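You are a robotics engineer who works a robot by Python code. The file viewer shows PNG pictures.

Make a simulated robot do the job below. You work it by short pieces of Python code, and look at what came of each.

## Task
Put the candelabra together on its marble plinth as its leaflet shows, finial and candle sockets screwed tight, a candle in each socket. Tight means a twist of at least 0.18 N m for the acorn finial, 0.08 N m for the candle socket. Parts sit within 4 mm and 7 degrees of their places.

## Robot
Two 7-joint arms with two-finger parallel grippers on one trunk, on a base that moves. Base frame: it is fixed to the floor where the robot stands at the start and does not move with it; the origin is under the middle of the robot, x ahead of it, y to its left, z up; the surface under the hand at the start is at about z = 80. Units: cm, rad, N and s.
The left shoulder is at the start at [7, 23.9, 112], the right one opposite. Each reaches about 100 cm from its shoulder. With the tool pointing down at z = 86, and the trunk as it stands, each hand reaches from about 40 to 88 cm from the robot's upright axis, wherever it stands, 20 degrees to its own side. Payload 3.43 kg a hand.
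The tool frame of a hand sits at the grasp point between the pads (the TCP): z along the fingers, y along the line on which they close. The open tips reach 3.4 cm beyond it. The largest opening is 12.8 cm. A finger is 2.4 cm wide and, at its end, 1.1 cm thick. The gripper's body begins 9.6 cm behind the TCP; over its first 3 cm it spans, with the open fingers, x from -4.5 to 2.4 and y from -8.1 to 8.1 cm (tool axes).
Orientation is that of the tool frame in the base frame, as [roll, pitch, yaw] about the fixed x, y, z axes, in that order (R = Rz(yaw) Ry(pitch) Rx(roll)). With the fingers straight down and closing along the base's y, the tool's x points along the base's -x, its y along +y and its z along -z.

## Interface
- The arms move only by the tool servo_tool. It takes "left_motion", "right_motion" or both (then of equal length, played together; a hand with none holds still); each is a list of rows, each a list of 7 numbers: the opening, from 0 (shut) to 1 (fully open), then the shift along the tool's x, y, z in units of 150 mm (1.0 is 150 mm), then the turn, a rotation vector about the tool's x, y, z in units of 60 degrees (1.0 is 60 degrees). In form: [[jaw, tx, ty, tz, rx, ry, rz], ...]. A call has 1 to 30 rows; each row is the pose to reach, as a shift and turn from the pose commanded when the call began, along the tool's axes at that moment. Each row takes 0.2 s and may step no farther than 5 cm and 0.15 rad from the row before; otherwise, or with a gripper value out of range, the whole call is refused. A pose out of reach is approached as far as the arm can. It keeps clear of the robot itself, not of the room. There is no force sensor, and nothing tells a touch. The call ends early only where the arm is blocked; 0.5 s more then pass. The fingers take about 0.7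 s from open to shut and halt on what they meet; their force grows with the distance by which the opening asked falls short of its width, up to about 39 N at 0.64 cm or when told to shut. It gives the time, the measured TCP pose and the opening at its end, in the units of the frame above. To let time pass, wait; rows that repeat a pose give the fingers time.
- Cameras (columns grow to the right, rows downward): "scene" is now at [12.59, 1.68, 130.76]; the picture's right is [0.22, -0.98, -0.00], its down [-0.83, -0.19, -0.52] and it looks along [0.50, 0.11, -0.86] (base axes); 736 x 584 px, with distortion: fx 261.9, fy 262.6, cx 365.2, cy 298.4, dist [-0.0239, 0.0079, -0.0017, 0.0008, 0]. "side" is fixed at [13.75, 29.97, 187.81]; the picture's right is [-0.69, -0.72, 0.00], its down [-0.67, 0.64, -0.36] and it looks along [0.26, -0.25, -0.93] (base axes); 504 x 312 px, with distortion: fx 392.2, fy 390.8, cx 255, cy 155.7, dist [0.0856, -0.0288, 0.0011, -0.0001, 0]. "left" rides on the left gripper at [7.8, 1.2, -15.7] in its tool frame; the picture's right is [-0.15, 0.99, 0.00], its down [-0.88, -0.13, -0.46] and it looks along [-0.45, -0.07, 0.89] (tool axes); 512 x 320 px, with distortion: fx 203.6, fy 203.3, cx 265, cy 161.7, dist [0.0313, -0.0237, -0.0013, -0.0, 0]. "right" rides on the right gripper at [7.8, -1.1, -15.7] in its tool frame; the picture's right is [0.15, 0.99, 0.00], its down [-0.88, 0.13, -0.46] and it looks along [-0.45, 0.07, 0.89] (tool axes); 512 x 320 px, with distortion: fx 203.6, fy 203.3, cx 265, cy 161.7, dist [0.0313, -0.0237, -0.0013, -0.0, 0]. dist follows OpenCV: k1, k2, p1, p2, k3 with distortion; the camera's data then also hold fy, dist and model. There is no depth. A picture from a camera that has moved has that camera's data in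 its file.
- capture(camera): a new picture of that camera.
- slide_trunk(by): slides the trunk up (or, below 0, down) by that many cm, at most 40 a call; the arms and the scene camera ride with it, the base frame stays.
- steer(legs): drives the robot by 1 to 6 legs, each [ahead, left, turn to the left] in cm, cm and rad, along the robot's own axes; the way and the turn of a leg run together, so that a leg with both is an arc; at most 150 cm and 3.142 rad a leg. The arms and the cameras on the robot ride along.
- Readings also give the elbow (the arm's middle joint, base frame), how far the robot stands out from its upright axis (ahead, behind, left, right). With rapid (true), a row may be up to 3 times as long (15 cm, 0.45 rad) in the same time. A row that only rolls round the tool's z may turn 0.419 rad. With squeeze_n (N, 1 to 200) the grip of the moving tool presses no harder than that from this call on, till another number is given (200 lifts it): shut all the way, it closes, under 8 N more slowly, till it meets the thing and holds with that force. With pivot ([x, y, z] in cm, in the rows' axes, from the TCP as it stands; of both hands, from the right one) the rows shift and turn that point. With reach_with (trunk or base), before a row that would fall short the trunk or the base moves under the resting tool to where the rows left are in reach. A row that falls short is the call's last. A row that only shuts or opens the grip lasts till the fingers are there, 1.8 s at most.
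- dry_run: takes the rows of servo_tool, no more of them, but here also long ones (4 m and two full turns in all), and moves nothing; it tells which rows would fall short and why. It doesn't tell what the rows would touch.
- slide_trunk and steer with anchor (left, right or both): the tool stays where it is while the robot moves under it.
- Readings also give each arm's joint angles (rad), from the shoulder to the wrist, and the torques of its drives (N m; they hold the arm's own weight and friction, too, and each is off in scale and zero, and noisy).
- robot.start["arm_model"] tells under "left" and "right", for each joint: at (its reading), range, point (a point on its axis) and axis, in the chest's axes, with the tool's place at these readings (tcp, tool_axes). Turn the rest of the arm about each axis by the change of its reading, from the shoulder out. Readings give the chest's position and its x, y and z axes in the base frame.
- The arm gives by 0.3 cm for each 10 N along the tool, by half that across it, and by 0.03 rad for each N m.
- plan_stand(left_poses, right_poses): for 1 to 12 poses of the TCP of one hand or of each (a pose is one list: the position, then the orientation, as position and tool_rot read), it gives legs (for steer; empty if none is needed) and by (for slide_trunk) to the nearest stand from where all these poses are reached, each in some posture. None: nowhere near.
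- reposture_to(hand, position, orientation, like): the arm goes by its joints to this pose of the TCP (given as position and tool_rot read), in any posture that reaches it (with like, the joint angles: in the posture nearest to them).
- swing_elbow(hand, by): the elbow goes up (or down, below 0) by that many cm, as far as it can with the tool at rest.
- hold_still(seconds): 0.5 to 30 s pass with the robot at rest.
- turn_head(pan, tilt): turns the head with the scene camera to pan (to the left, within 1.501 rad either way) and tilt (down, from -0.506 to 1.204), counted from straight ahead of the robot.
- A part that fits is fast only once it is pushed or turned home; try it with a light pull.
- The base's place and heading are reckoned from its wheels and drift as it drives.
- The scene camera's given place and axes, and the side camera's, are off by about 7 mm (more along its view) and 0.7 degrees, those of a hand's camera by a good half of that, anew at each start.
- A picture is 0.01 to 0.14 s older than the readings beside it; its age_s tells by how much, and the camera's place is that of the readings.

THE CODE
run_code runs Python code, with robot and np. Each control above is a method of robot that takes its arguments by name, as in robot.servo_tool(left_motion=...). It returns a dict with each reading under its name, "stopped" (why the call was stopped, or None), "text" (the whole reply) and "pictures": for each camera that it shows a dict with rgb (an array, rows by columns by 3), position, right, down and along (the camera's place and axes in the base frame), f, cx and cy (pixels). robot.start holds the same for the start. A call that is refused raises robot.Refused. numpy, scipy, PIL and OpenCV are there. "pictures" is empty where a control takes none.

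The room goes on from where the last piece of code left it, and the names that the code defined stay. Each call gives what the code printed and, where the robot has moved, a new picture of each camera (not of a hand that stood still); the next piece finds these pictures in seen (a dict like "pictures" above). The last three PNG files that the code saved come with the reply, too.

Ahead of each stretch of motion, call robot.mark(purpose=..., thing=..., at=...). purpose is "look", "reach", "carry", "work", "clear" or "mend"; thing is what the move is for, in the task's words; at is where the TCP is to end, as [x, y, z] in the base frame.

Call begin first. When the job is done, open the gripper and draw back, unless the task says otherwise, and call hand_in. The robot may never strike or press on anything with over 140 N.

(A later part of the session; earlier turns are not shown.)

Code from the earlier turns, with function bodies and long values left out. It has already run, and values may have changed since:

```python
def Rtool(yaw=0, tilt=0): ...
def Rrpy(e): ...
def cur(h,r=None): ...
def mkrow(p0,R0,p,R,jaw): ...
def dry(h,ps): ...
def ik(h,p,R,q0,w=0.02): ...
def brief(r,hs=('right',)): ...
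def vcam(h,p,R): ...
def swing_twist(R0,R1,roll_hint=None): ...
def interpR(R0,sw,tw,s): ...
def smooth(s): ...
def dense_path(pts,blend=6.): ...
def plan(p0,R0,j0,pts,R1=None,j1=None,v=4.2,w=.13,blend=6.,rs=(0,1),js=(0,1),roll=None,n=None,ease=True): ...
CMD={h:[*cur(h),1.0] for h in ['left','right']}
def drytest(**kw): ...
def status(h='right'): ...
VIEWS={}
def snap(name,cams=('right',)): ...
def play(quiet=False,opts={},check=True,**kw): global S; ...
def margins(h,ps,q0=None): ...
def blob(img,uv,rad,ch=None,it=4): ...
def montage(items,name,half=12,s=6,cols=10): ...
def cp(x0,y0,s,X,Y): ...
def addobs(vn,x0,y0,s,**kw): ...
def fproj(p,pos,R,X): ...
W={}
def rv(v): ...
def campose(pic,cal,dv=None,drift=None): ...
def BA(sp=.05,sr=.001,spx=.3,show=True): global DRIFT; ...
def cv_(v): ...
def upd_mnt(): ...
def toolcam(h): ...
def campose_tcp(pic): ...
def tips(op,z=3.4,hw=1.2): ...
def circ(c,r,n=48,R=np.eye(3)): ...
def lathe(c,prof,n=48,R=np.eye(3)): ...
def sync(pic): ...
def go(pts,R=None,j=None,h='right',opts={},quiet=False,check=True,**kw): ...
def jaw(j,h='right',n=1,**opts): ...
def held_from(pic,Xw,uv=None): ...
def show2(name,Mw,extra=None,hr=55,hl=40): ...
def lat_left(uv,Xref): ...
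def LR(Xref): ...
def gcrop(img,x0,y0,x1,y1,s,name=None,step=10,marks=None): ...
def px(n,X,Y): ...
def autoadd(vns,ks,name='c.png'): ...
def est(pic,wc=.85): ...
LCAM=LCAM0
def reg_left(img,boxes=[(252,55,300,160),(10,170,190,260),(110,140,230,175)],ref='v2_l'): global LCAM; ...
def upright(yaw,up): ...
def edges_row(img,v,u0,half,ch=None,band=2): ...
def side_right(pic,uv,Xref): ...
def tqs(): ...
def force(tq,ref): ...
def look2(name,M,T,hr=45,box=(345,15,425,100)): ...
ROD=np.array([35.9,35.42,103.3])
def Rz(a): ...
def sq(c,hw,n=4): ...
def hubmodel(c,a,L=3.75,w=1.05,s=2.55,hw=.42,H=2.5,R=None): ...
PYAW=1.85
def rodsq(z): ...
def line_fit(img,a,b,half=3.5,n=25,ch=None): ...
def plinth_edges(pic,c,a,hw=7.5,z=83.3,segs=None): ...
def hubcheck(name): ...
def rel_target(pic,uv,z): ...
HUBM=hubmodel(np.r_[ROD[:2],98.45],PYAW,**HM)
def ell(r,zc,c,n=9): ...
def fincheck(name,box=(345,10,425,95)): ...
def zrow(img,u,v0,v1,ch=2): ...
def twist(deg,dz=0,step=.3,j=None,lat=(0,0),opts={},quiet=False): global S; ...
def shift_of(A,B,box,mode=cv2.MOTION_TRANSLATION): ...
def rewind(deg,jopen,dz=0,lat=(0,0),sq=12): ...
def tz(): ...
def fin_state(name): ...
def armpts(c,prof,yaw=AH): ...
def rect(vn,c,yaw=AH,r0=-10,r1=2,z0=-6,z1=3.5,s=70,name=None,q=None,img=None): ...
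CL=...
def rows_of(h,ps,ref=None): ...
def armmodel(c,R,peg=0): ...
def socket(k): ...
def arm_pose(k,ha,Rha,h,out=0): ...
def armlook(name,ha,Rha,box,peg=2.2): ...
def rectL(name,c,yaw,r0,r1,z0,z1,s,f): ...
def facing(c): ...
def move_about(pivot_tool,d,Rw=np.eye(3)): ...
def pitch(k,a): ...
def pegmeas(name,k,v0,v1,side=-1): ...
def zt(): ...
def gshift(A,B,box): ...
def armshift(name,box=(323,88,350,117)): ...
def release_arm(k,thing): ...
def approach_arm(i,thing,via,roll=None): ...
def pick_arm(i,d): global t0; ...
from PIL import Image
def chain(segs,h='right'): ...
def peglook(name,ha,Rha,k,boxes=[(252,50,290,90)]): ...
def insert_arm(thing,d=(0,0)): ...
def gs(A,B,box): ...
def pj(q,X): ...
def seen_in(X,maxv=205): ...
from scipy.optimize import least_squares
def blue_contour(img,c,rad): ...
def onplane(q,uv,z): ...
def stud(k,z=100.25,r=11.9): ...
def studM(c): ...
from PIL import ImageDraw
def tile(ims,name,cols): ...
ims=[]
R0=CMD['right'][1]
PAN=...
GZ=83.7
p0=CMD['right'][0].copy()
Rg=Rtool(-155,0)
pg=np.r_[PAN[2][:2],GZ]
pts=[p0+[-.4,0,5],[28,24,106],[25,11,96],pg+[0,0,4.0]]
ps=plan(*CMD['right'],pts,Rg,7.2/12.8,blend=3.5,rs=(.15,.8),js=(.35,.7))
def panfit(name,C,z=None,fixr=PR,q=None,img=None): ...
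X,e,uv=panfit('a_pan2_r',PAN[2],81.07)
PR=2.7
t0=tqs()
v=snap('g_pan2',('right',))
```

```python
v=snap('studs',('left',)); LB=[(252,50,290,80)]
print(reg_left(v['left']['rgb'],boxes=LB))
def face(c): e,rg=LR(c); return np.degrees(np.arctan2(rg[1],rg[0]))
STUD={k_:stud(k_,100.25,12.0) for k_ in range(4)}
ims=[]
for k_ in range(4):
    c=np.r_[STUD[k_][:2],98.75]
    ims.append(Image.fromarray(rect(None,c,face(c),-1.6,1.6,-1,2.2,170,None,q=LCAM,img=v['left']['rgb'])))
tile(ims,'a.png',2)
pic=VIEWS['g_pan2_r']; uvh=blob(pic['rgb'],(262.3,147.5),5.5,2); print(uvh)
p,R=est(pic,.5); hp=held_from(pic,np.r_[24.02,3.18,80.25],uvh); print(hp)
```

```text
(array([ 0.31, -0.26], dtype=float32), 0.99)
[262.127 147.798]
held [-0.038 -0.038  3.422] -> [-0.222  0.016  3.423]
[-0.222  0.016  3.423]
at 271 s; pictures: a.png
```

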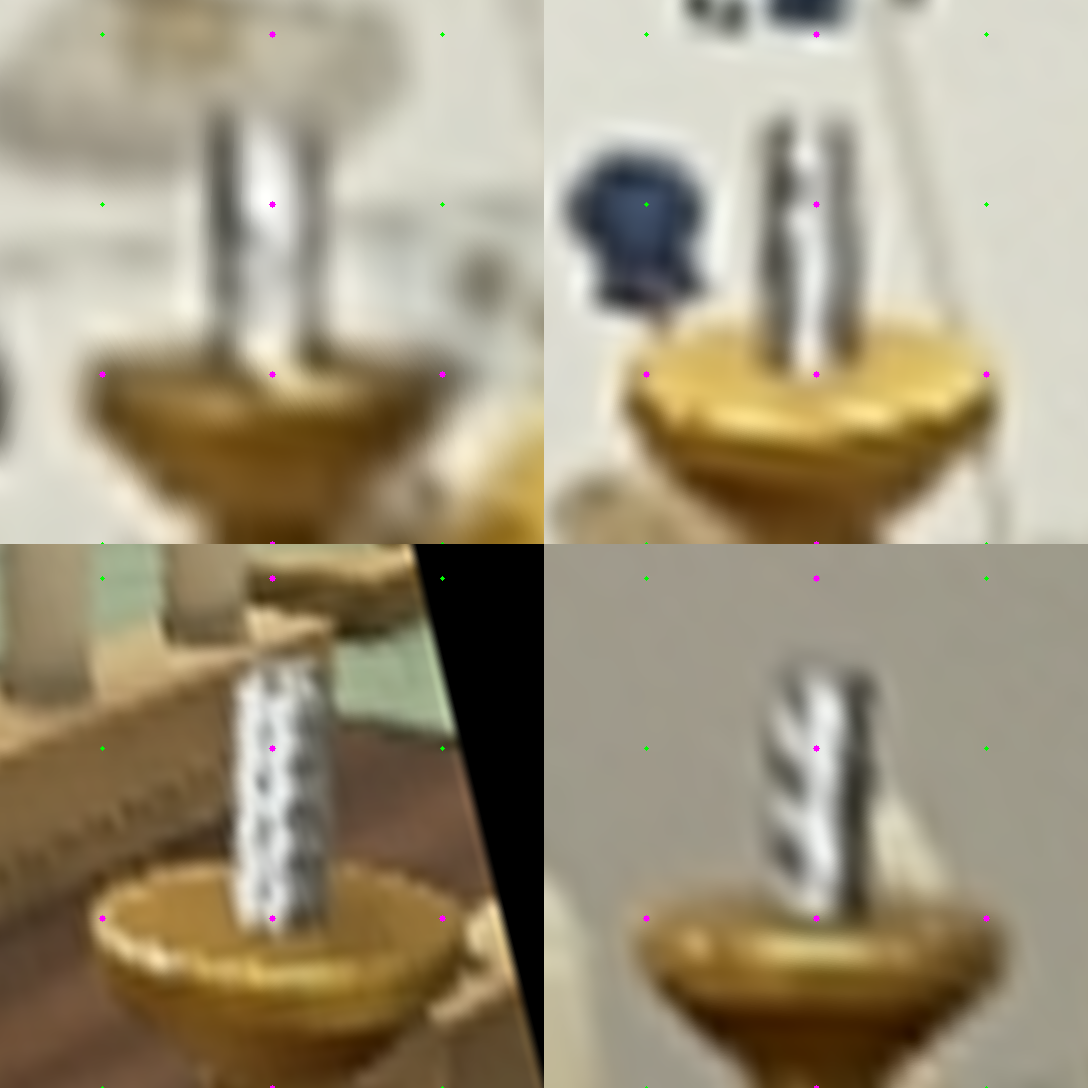

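```python
for k_,o in zip(range(4),[-.035,-.04,.065,.03]): STUD[k_]=STUD[k_]+LR(STUD[k_])[1]*o*.7
print(STUD)
k=2; hp=np.array([-.17,0.01,3.43]); Rg=CMD['right'][1]
def pan_pose(k,hp,R,h): 
    "TCP place with the pan's underside h above the stud's tip"
    return STUD[k]+[0,0,h+.33]-R@hp
ph=pan_pose(k,hp,Rg,.5); p0=CMD['right'][0].copy()
robot.mark(purpose='carry',thing='first drip pan',at=list(map(float,pan_pose(k,hp,Rg,-1.5))))
ps=chain([([p0+[0,.5,4],[24.5,12,94],[24.2,25,105.5],ph+[0,-1,2]],None,None,dict(blend=3.5)),([ph+[0,0,.8],ph],None,None,dict(v=1.0,blend=.5,ease=False))])
print(len(ps),margins('right',ps))
play(right=ps); t0=tqs()
def panM(c,R=np.eye(3)): return np.vstack([circ(np.array(c)+R[:,2]*.8,PR,48,R),circ(np.array(c),.36,12,R)])
def armM(k): return armmodel(socket(k)+Rz(PYAW+90*k)@[0.1,0,.1],Rz(PYAW+90*k))
def panlook(name,k,hp):
    v=snap(name,('right','left')); print(reg_left(v['left']['rgb'],boxes=LB))
    p,R=campose_tcp(v['right']); c=p+R@hp; print('hole - stud (cam)',c-STUD[k],'(tcp)',v['right']['tcp'][0]+v['right']['tcp'][1]@hp-STUD[k],'rg',LR(STUD[k])[1])
    M=np.vstack([panM(c),circ(STUD[k],.3,10),armM(k),HUBM])
    gcrop(v['right']['rgb'],205,50,325,185,9,'a.png',marks=pj(cv_(name+'_r'),M))
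    s=np.r_[STUD[k][:2],98.75]
    rect(None,s,face(s),-4,4,-1,4.5,160,'b.png',q=LCAM,img=v['left']['rgb'])
    return v
v=panlook('h_pan2',k,hp)
```

```text
{0: array([ 47.905,  35.829, 100.25 ]), 1: array([ 35.521,  47.441, 100.25 ]), 2: array([ 23.868,  35.009, 100.25 ]), 3: array([ 36.271,  23.413, 100.25 ])}
15 [38.5, 36.6, 35.9, 36.1, 36.5, 37.3, 38.4, 39.9, 42.4, 45.8, 48.4, 49.3, 49.9, 50.5, 50.7]
right t 274.7 p [ 24.11  35.2  104.74] err [0.09 0.11 0.23] rerr [ 0.    -0.002 -0.001] open 5.3 chest z 140.04 
    q [1.243, -0.075, -1.606, 1.904, -1.888, 1.665, 1.885] tq [23.6, -4.04, 8.07, 2.12, 0.22, 0.04, -0.14]
(array([ 0.4 , -0.34], dtype=float32), 0.986)
hole - stud (cam) [0.074 0.183 1.107] (tcp) [0.1   0.112 1.06 ] rg [-0.851 -0.525  0.   ]
at 275 s; pictures: scene, right, side, a.png, b.png
```

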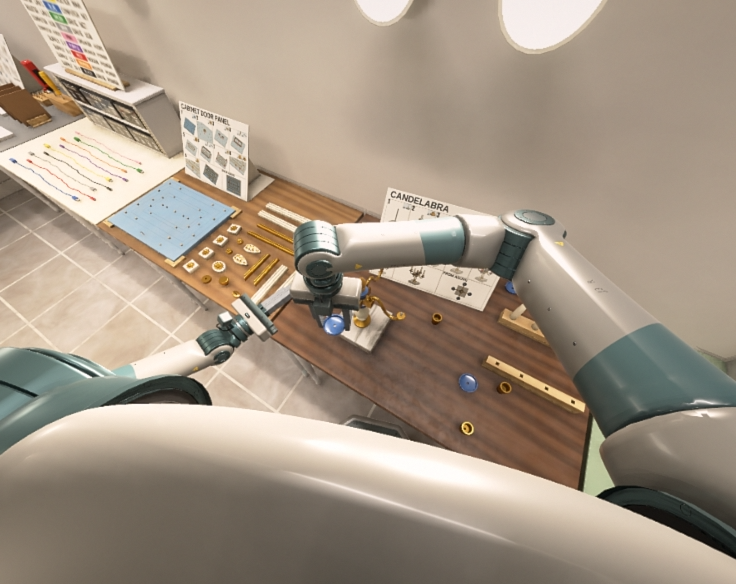

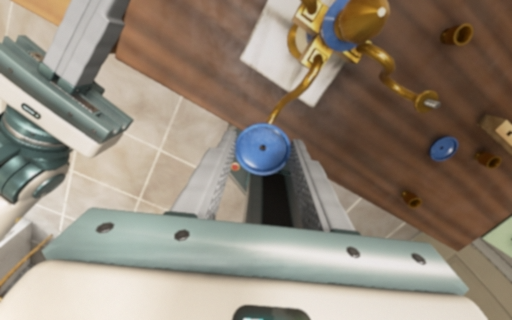

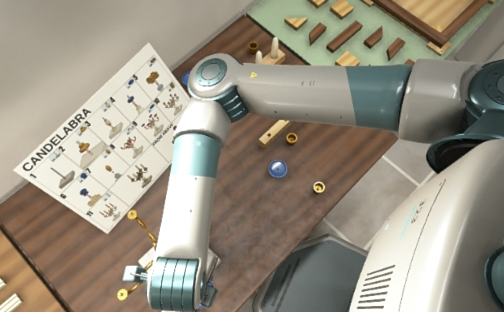

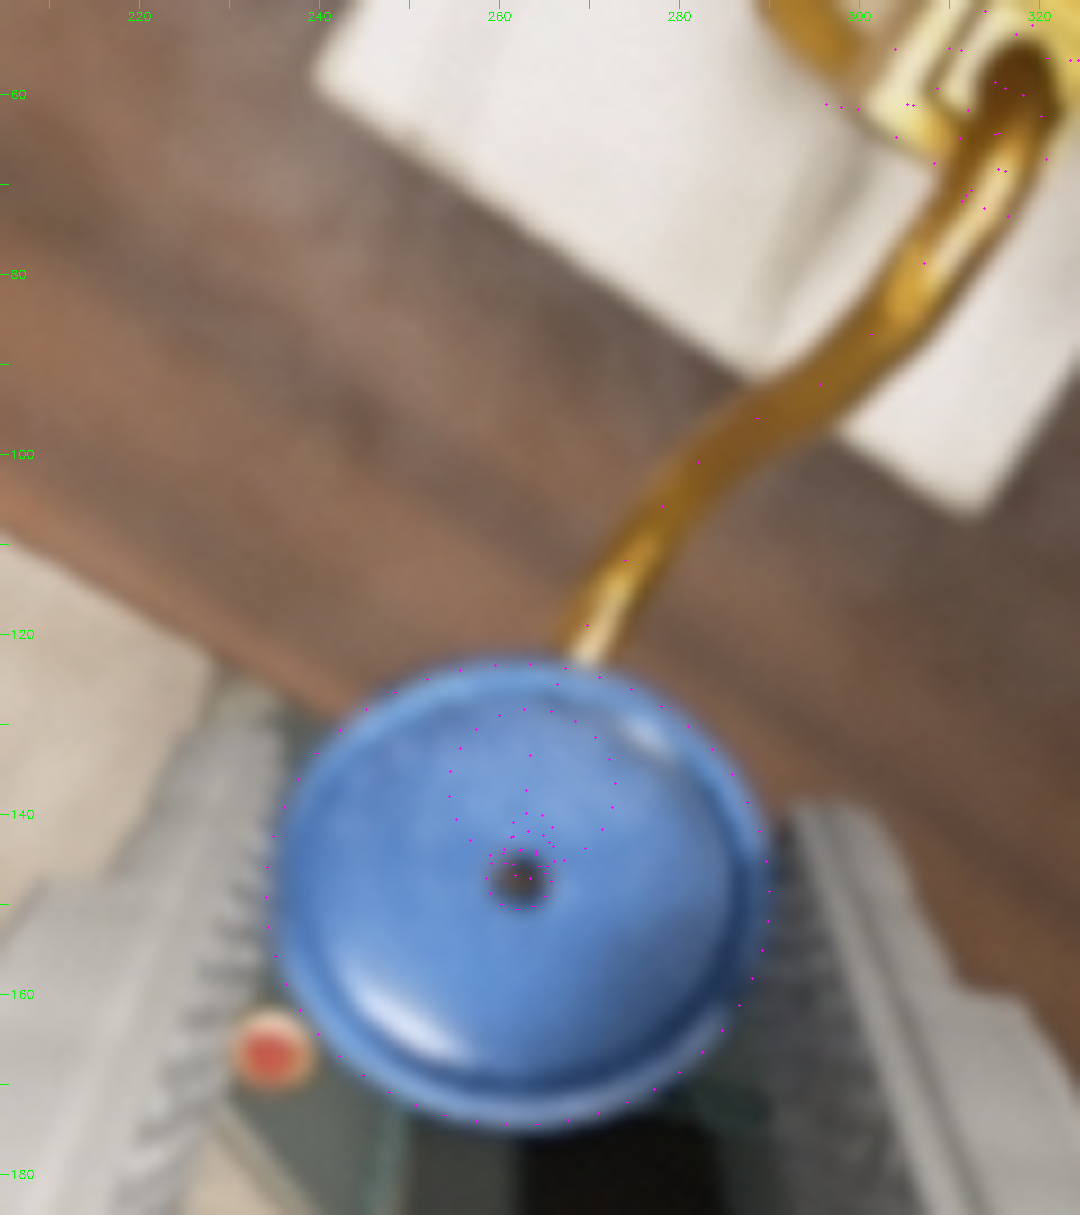

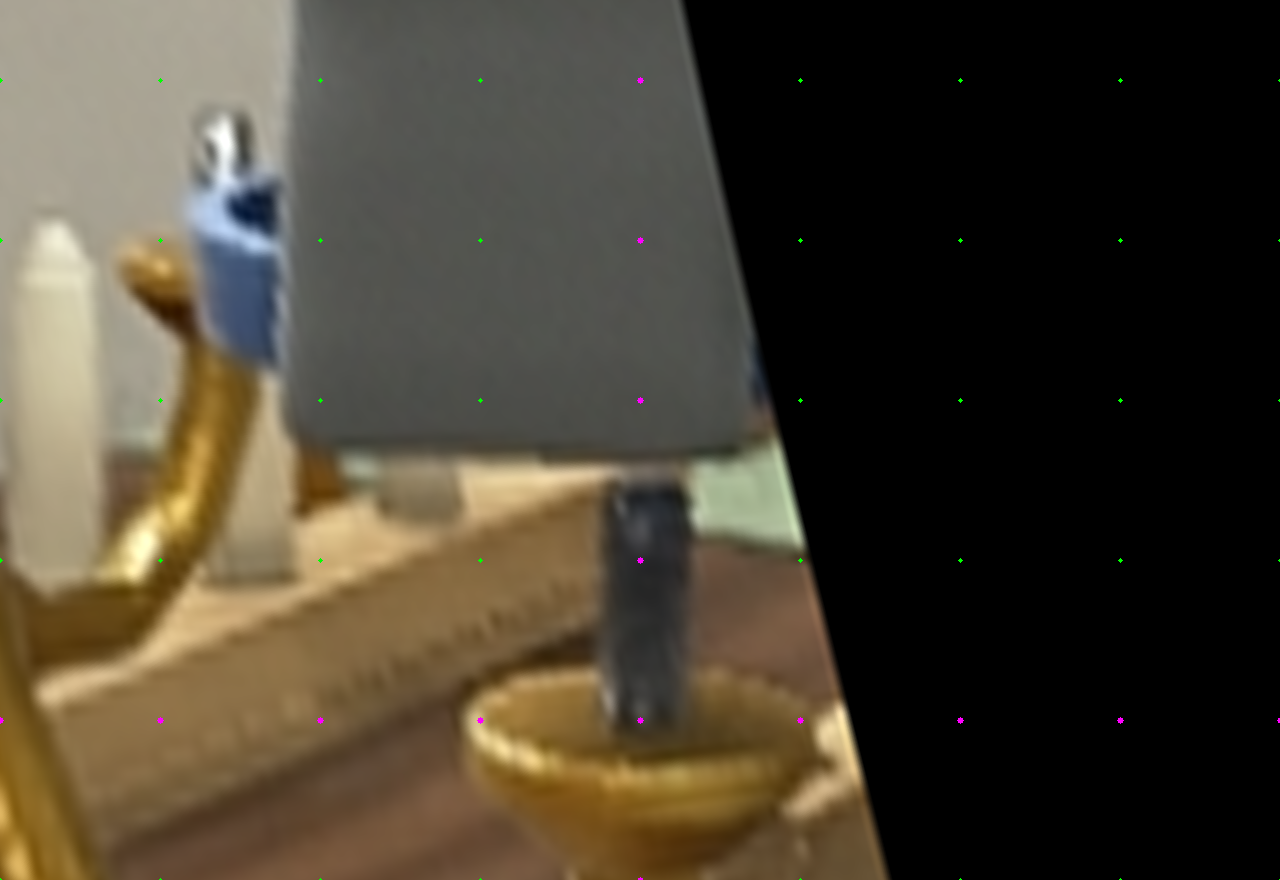

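```python
p0=CMD['right'][0].copy()
go([p0+[-.02,-.17,-.45]],n=2,ease=False)
v=panlook('h_pan2b',k,hp); print(force(tqs(),t0))
gcrop(v['right']['rgb'],250,135,275,160,30,'c.png',step=5)
```

```text
right t 275.4 p [ 24.07  34.98 104.26] err [0.07 0.06 0.2 ] rerr [ 0.001 -0.002 -0.001] open 5.3 chest z 140.04 
    q [1.236, -0.066, -1.614, 1.909, -1.897, 1.662, 1.885] tq [23.98, -3.33, 7.35, 2.63, 0.2, 0.12, 0.0]
(array([ 0.31, -0.28], dtype=float32), 0.989)
hole - stud (cam) [ 0.145 -0.127  0.606] (tcp) [ 0.058 -0.105  0.58 ] rg [-0.851 -0.525  0.   ]
[-0.2  0.4  0.7]
at 275 s; pictures: scene, right, side, a.png, b.png, c.png
```

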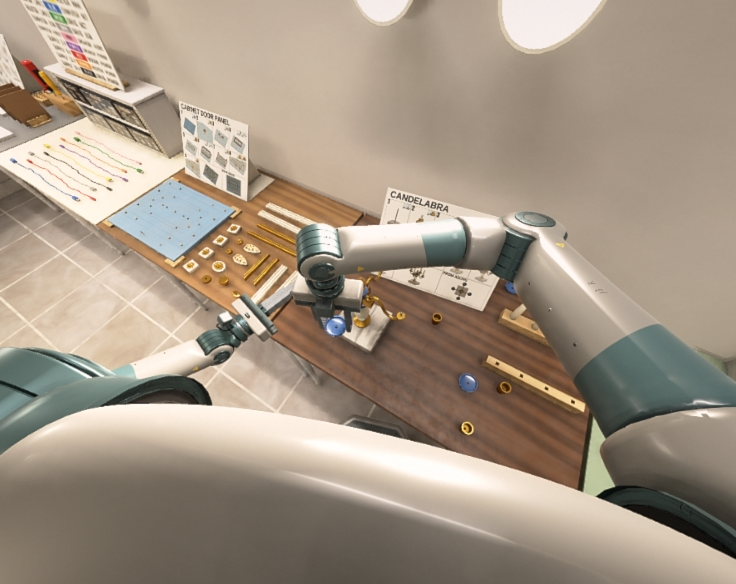

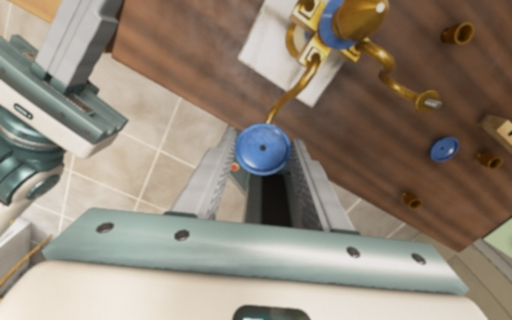

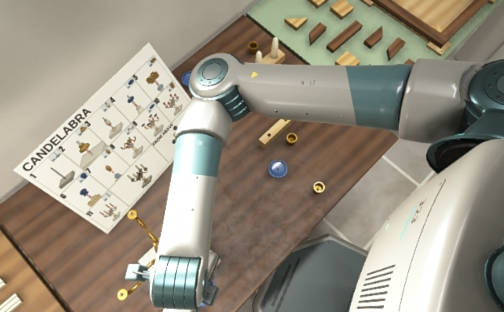

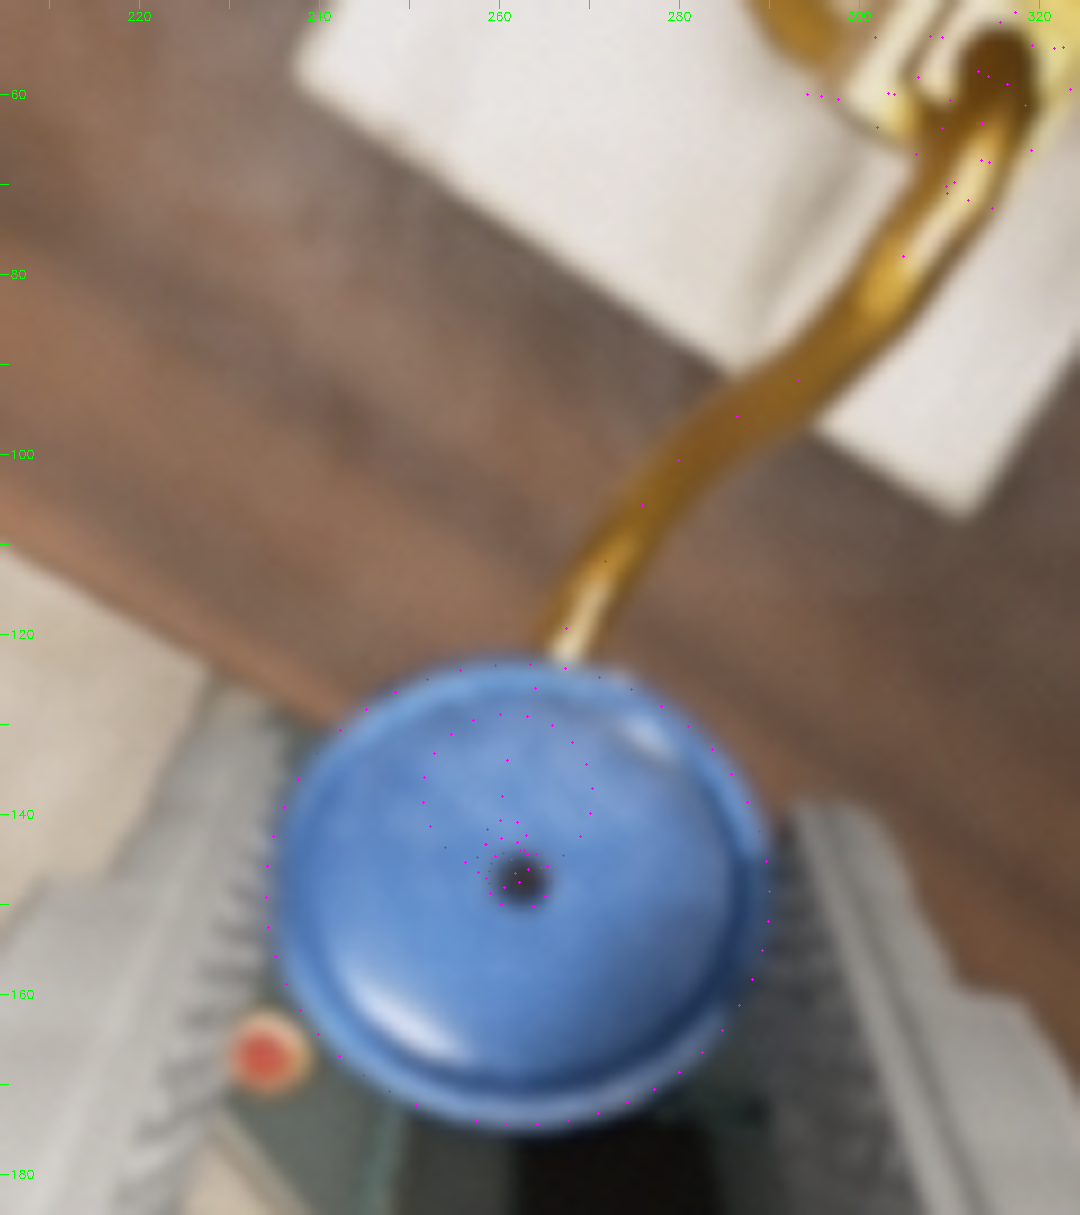

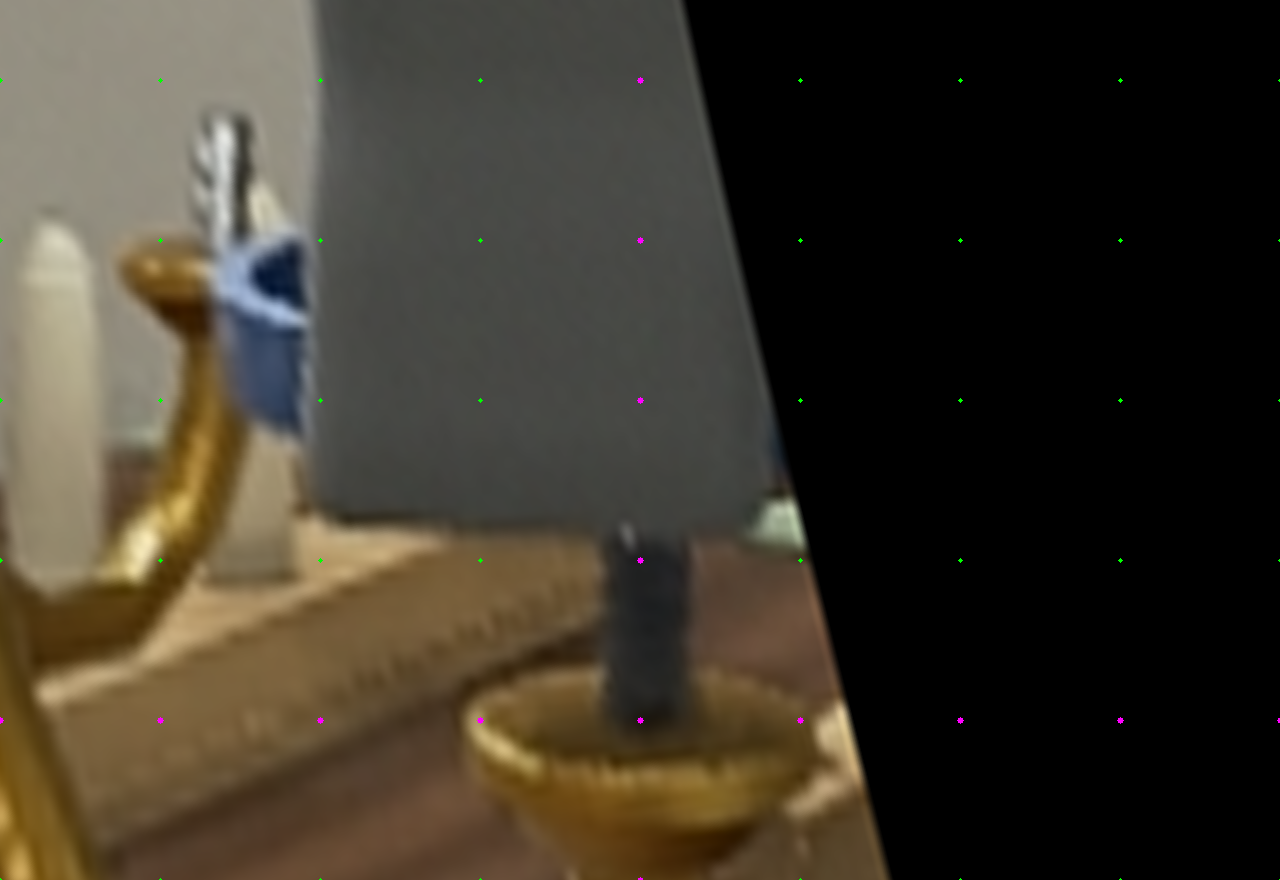

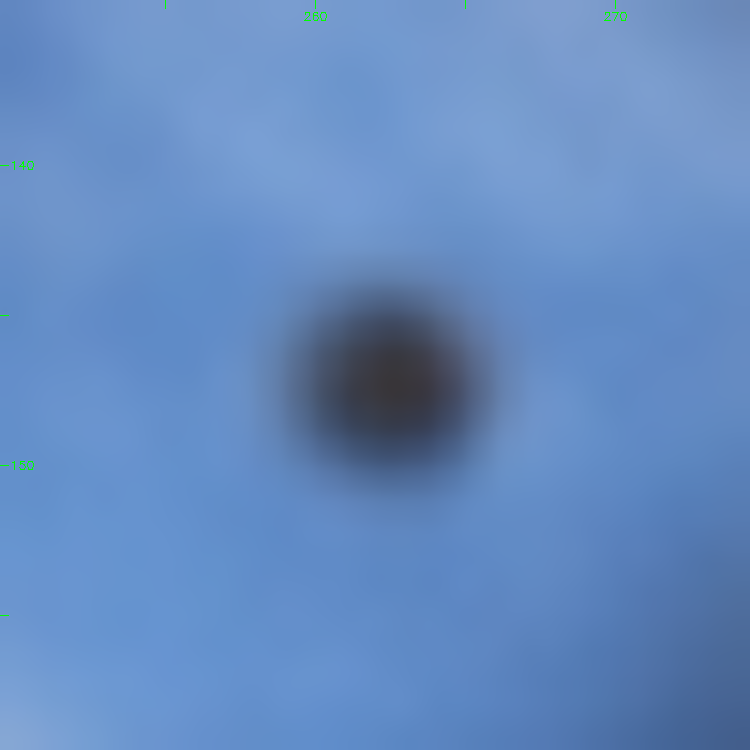

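```python
from scipy.ndimage import map_coordinates, gaussian_filter
from scipy.interpolate import interp1d
print(np.round(CL,2))
def tube_off(name,k,show=True):
    "sideways (tangential) place of the arm's tube against the model, in this picture's own frame"
    q=cv_(name); I=VIEWS[name]['rgb'].astype(float)
    Y=gaussian_filter(((I[...,0]+I[...,1])/2-I[...,2])/(I.sum(2)/3+30),.5)
    Rk=Rz(PYAW+90*k); C=np.array([[r,0,z] for r,z in CL])+[9.4,0,.95]
    s=np.r_[0,np.cumsum(np.linalg.norm(np.diff(C,axis=0),axis=1))]; f=interp1d(s,C,axis=0)
    out=[]
    for t in np.arange(.3,s[-1]-.3,.5):
        X=socket(k)+Rk@(f(t)+[.1,0,.1]); X2=socket(k)+Rk@(f(t+.25)+[.1,0,.1]); X1=socket(k)+Rk@(f(t-.25)+[.1,0,.1])
        c=pj(q,X)[0]; d=pj(q,X2)[0]-pj(q,X1)[0]
        if np.linalg.norm(d)<2 or np.hypot(*(c-[262,148]))<31 or not(12<c[1]<190 and 12<c[0]<500): continue
        nr=np.array([-d[1],d[0]])/np.linalg.norm(d); g=(pj(q,X+Rk[:,1]*.1)[0]-c)@nr/.1
        u=np.linspace(-9,9,181); pr=map_coordinates(Y,[c[1]+u*nr[1],c[0]+u*nr[0]],order=3)
        ed=[]
        for sg in(-1,1):
            p=pr[90::sg]; bg=p[70:].mean(); i=np.argmax(p[15:55])+15; th=(p[i]+bg)/2; j=i+np.argmax(p[i:]<th); ed.append(sg*j/10)
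        out.append((f(t)[0]+2.7,f(t)[2],np.mean(ed)/g,(ed[1]-ed[0])/abs(g)))
    out=np.array(out)
    if show: print(out.round(2).T)
    return out
for n in ['h_pan2_r','h_pan2b_r']: o=tube_off(n,2)
```

```text
[[-9.4  -0.6 ]
 [-9.35  0.  ]
 [-8.9   0.8 ]
 [-8.3   1.2 ]
 [-7.6   1.3 ]
 [-6.8   1.  ]
 [-6.1   0.2 ]
 [-5.3  -1.8 ]
 [-4.3  -3.7 ]
 [-3.5  -4.3 ]
 [-2.6  -4.5 ]
 [-1.6  -4.3 ]
 [-0.8  -3.8 ]
 [-0.1  -2.6 ]
 [ 0.   -1.5 ]]
[[ 2.85  3.09  3.43  3.86  4.35  4.83  5.3   5.63  5.96  6.93  7.91  8.31  8.73  9.22  9.71 10.2 ]
 [ 1.12  1.56  1.91  2.16  2.23  2.13  1.95  1.58  1.2  -1.1  -2.83 -3.13 -3.38 -3.49 -3.51 -3.41]
 [ 0.21  0.15  0.01  0.14  0.1   0.09  0.06  0.05  0.05  0.06  0.08  0.08  0.08  0.11  0.1   0.11]
 [ 0.9   0.84  1.1   0.82  0.82  0.74  0.7   0.69  0.71  0.91  0.87  0.85  0.84  0.89  0.95  1.06]]
[[ 2.85  3.09  3.43  3.86  4.35  4.83  5.3   5.63  5.96  6.93  7.91  8.31  8.73  9.22  9.71 10.2 ]
 [ 1.12  1.56  1.91  2.16  2.23  2.13  1.95  1.58  1.2  -1.1  -2.83 -3.13 -3.38 -3.49 -3.51 -3.41]
 [ 0.13  0.13 -0.02  0.11  0.07  0.07  0.03  0.03  0.02  0.04  0.07  0.07  0.06  0.08  0.07  0.09]
 [ 0.82  0.81  1.1   0.83  0.83  0.73  0.68  0.68  0.71  0.87  0.86  0.83  0.81  0.86  0.95  1.05]]
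at 275 s; pictures: none, as the robot has not moved
```

```python
p0=CMD['right'][0].copy()
go([p0+[-.04,.08,-.1],p0+[-.04,.08,-.75]],n=3,ease=False,blend=.05)
v=panlook('h_pan2c',k,hp); print(force(tqs(),t0))
o=tube_off('h_pan2c_r',2,False); print(o[-6:,2].mean())
gcrop(v['right']['rgb'],250,135,275,160,30,'c.png',step=5)
```

```text
right t 276.4 p [ 23.92  35.07 103.45] err [-0.04  0.07  0.14] rerr [ 0.001 -0.002 -0.001] open 5.3 chest z 140.07 
    q [1.234, -0.07, -1.637, 1.899, -1.906, 1.639, 1.885] tq [23.61, -4.34, 7.1, 2.34, 0.26, 0.13, -0.14]
(array([ 0.35, -0.29], dtype=float32), 0.987)
hole - stud (cam) [-0.062 -0.031 -0.258] (tcp) [-0.092 -0.015 -0.23 ] rg [-0.851 -0.525  0.   ]
[0.1 0.5 1.2]
0.11628862295841402
at 276 s; pictures: scene, right, side, a.png, b.png, c.png
```

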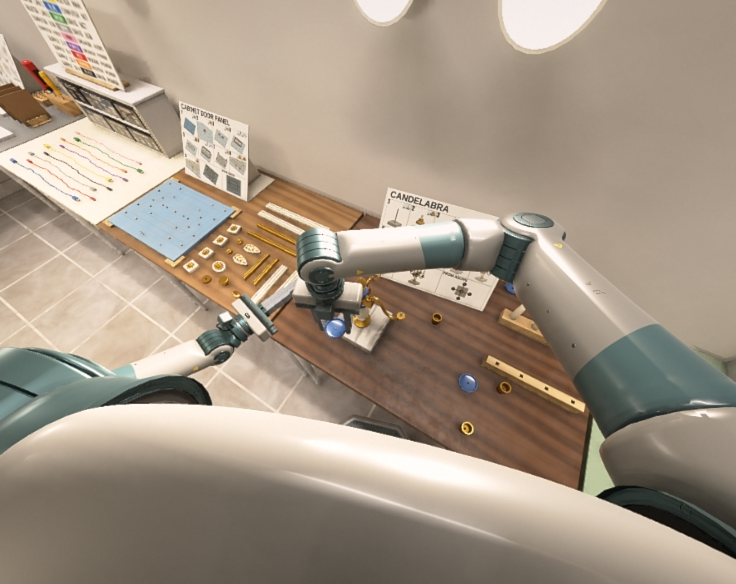

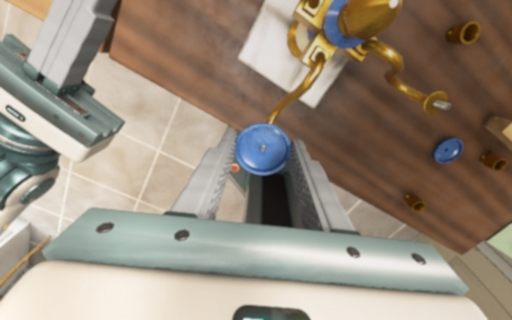

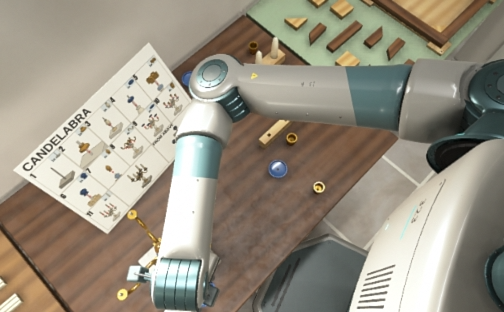

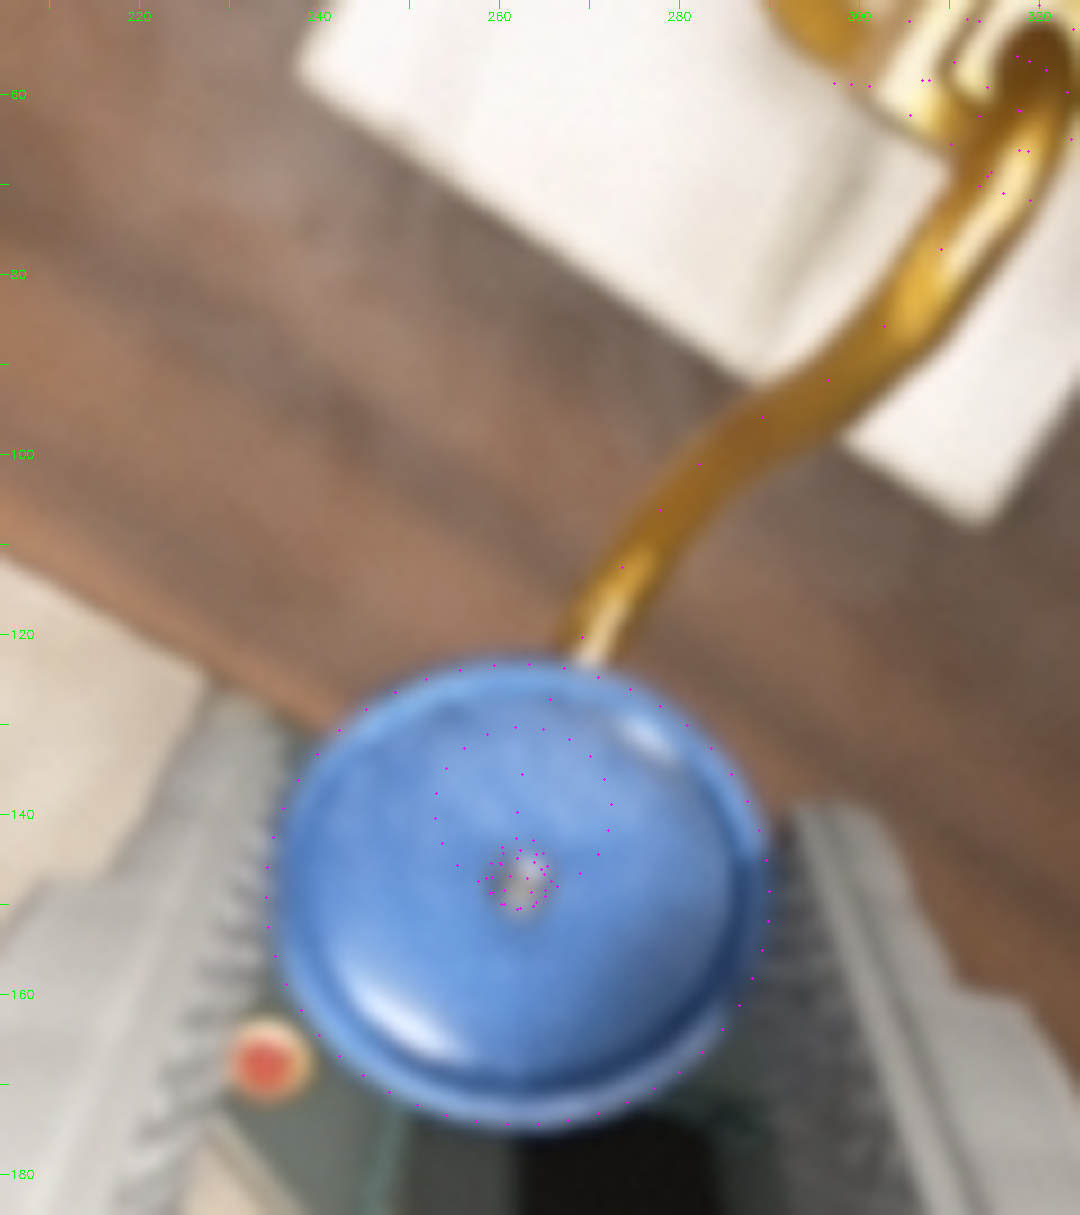

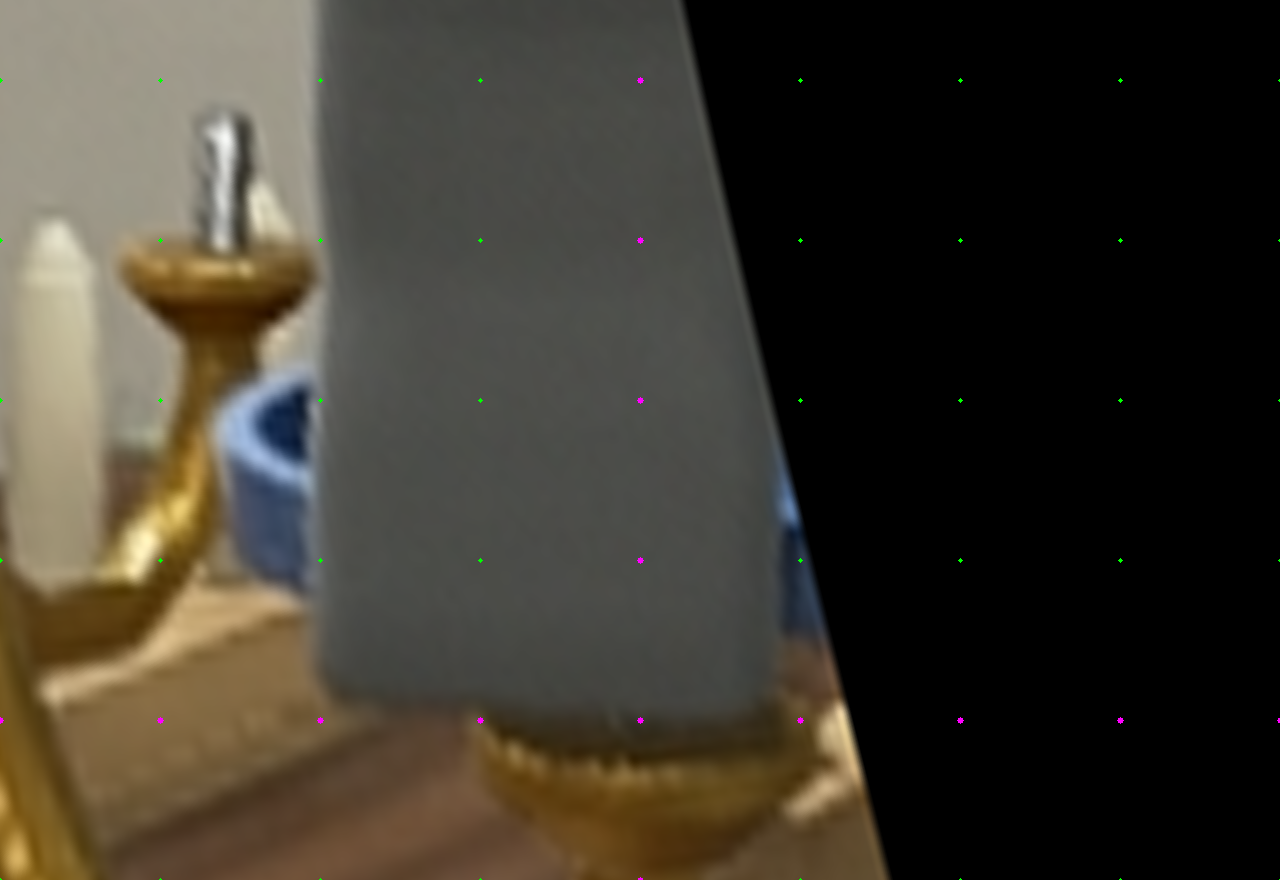

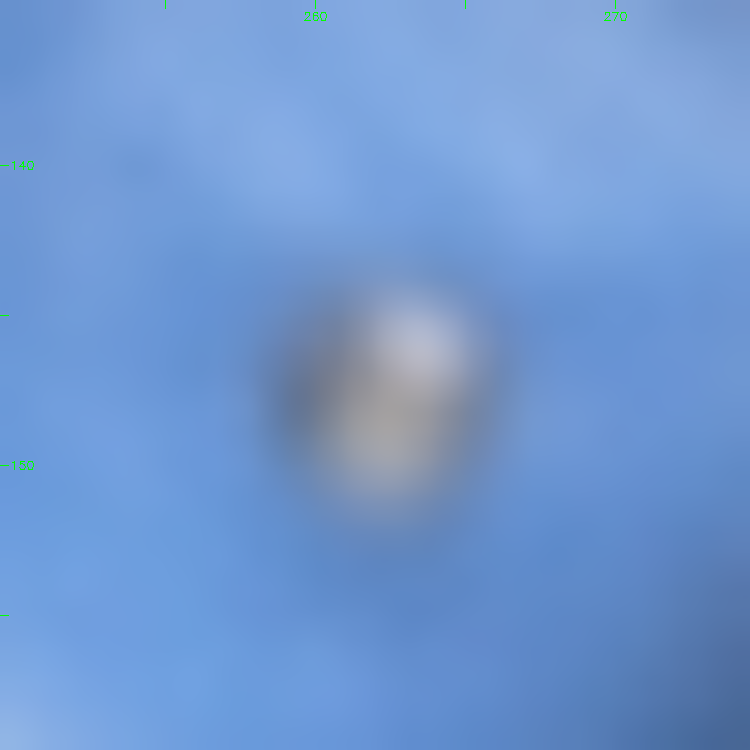

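```python
def seat_pan(thing,k,hp,name):
    p0,R0,_=CMD['right']; p0=p0.copy()
    zs=(pan_pose(k,hp,R0,-1.5))[2]
    go([[p0[0],p0[1],zs-.13]],v=.4,ease=False,quiet=True)
    print('seat',force(tqs(),t0),zt(),round(zs,2))
    v=snap(name,('right','left'))
    p0=CMD['right'][0].copy()
    robot.mark(purpose='clear',thing=thing,at=list(map(float,p0+[0,0,4])))
    play(check=False,quiet=True,right=[(p0+[0,0,.05],R0,6.3/12.8),(p0+[0,0,.1],R0,6.5/12.8)]); status()
def approach_pan(i,thing,Rg,via,off=np.zeros(3),**kw):
    pg=np.r_[PAN[i][:2],GZ]+off
    robot.mark(purpose='reach',thing=thing,at=list(map(float,pg)))
    a=dict(blend=3.5,rs=(.15,.8),js=(.35,.7)); a.update(kw)
    ps=plan(*CMD['right'],via+[pg+[0,0,4.0]],Rg,7.2/12.8,**a); print(len(ps),margins('right',ps))
    play(right=ps)
    n='a_pan%d'%i; v=snap(n,('right','left'))
    X,e,uv=panfit(n+'_r',PAN[i],81.07,PR); pc=campose_tcp(v['right'])[0]; print(X,e,len(uv),'from tcp',X-pc,'cam-cmd',pc-CMD['right'][0])
    gcrop(v['right']['rgb'],205,70,325,180,9,'a.png',marks=pj(cv_(n+'_r'),circ(X,PR,48)))
    gcrop(v['left']['rgb'],265,20,512,165,6,'b.png')
    return X,pc
seat_pan('first drip pan',2,hp,'s_pan2')
p0=CMD['right'][0].copy(); Rg=Rtool(-125,0)
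X,pc=approach_pan(1,'second drip pan',Rg,[p0+[0,0,3.8],[27,22,105.5],[35.5,2,94]])
```

```text
seat [0.4 0.8 6.6] 102.56 102.51
right t 278.8 p [ 23.98  35.03 102.49] err [0.02 0.03 0.01] rerr [-0.001 -0.001 -0.001] open 6.51 chest z 140.07 
    q [1.223, -0.066, -1.651, 1.892, -1.92, 1.628, 1.878] tq [23.41, -3.15, 7.62, 2.92, 0.28, 0.11, -0.07]
14 [50.6, 48.8, 45.6, 42.6, 40.0, 38.3, 37.3, 36.7, 36.4, 36.7, 37.4, 39.1, 40.8, 41.4]
right t 283.9 p [36.63 -1.16 87.3 ] err [ 0.03  0.04 -0.4 ] rerr [ 0.001 -0.001  0.   ] open 7.42 chest z 140.1 
    q [1.094, 0.853, -1.96, 2.204, -2.316, 1.21, 0.951] tq [18.11, 4.4, 4.12, 4.71, 0.32, 0.12, -0.12]
[36.836 -1.183 81.07 ] 0.013 48 from tcp [ 0.092 -0.131 -6.428] cam-cmd [ 0.145  0.148 -0.202]
at 284 s; pictures: scene, right, left, side, a.png, b.png
```

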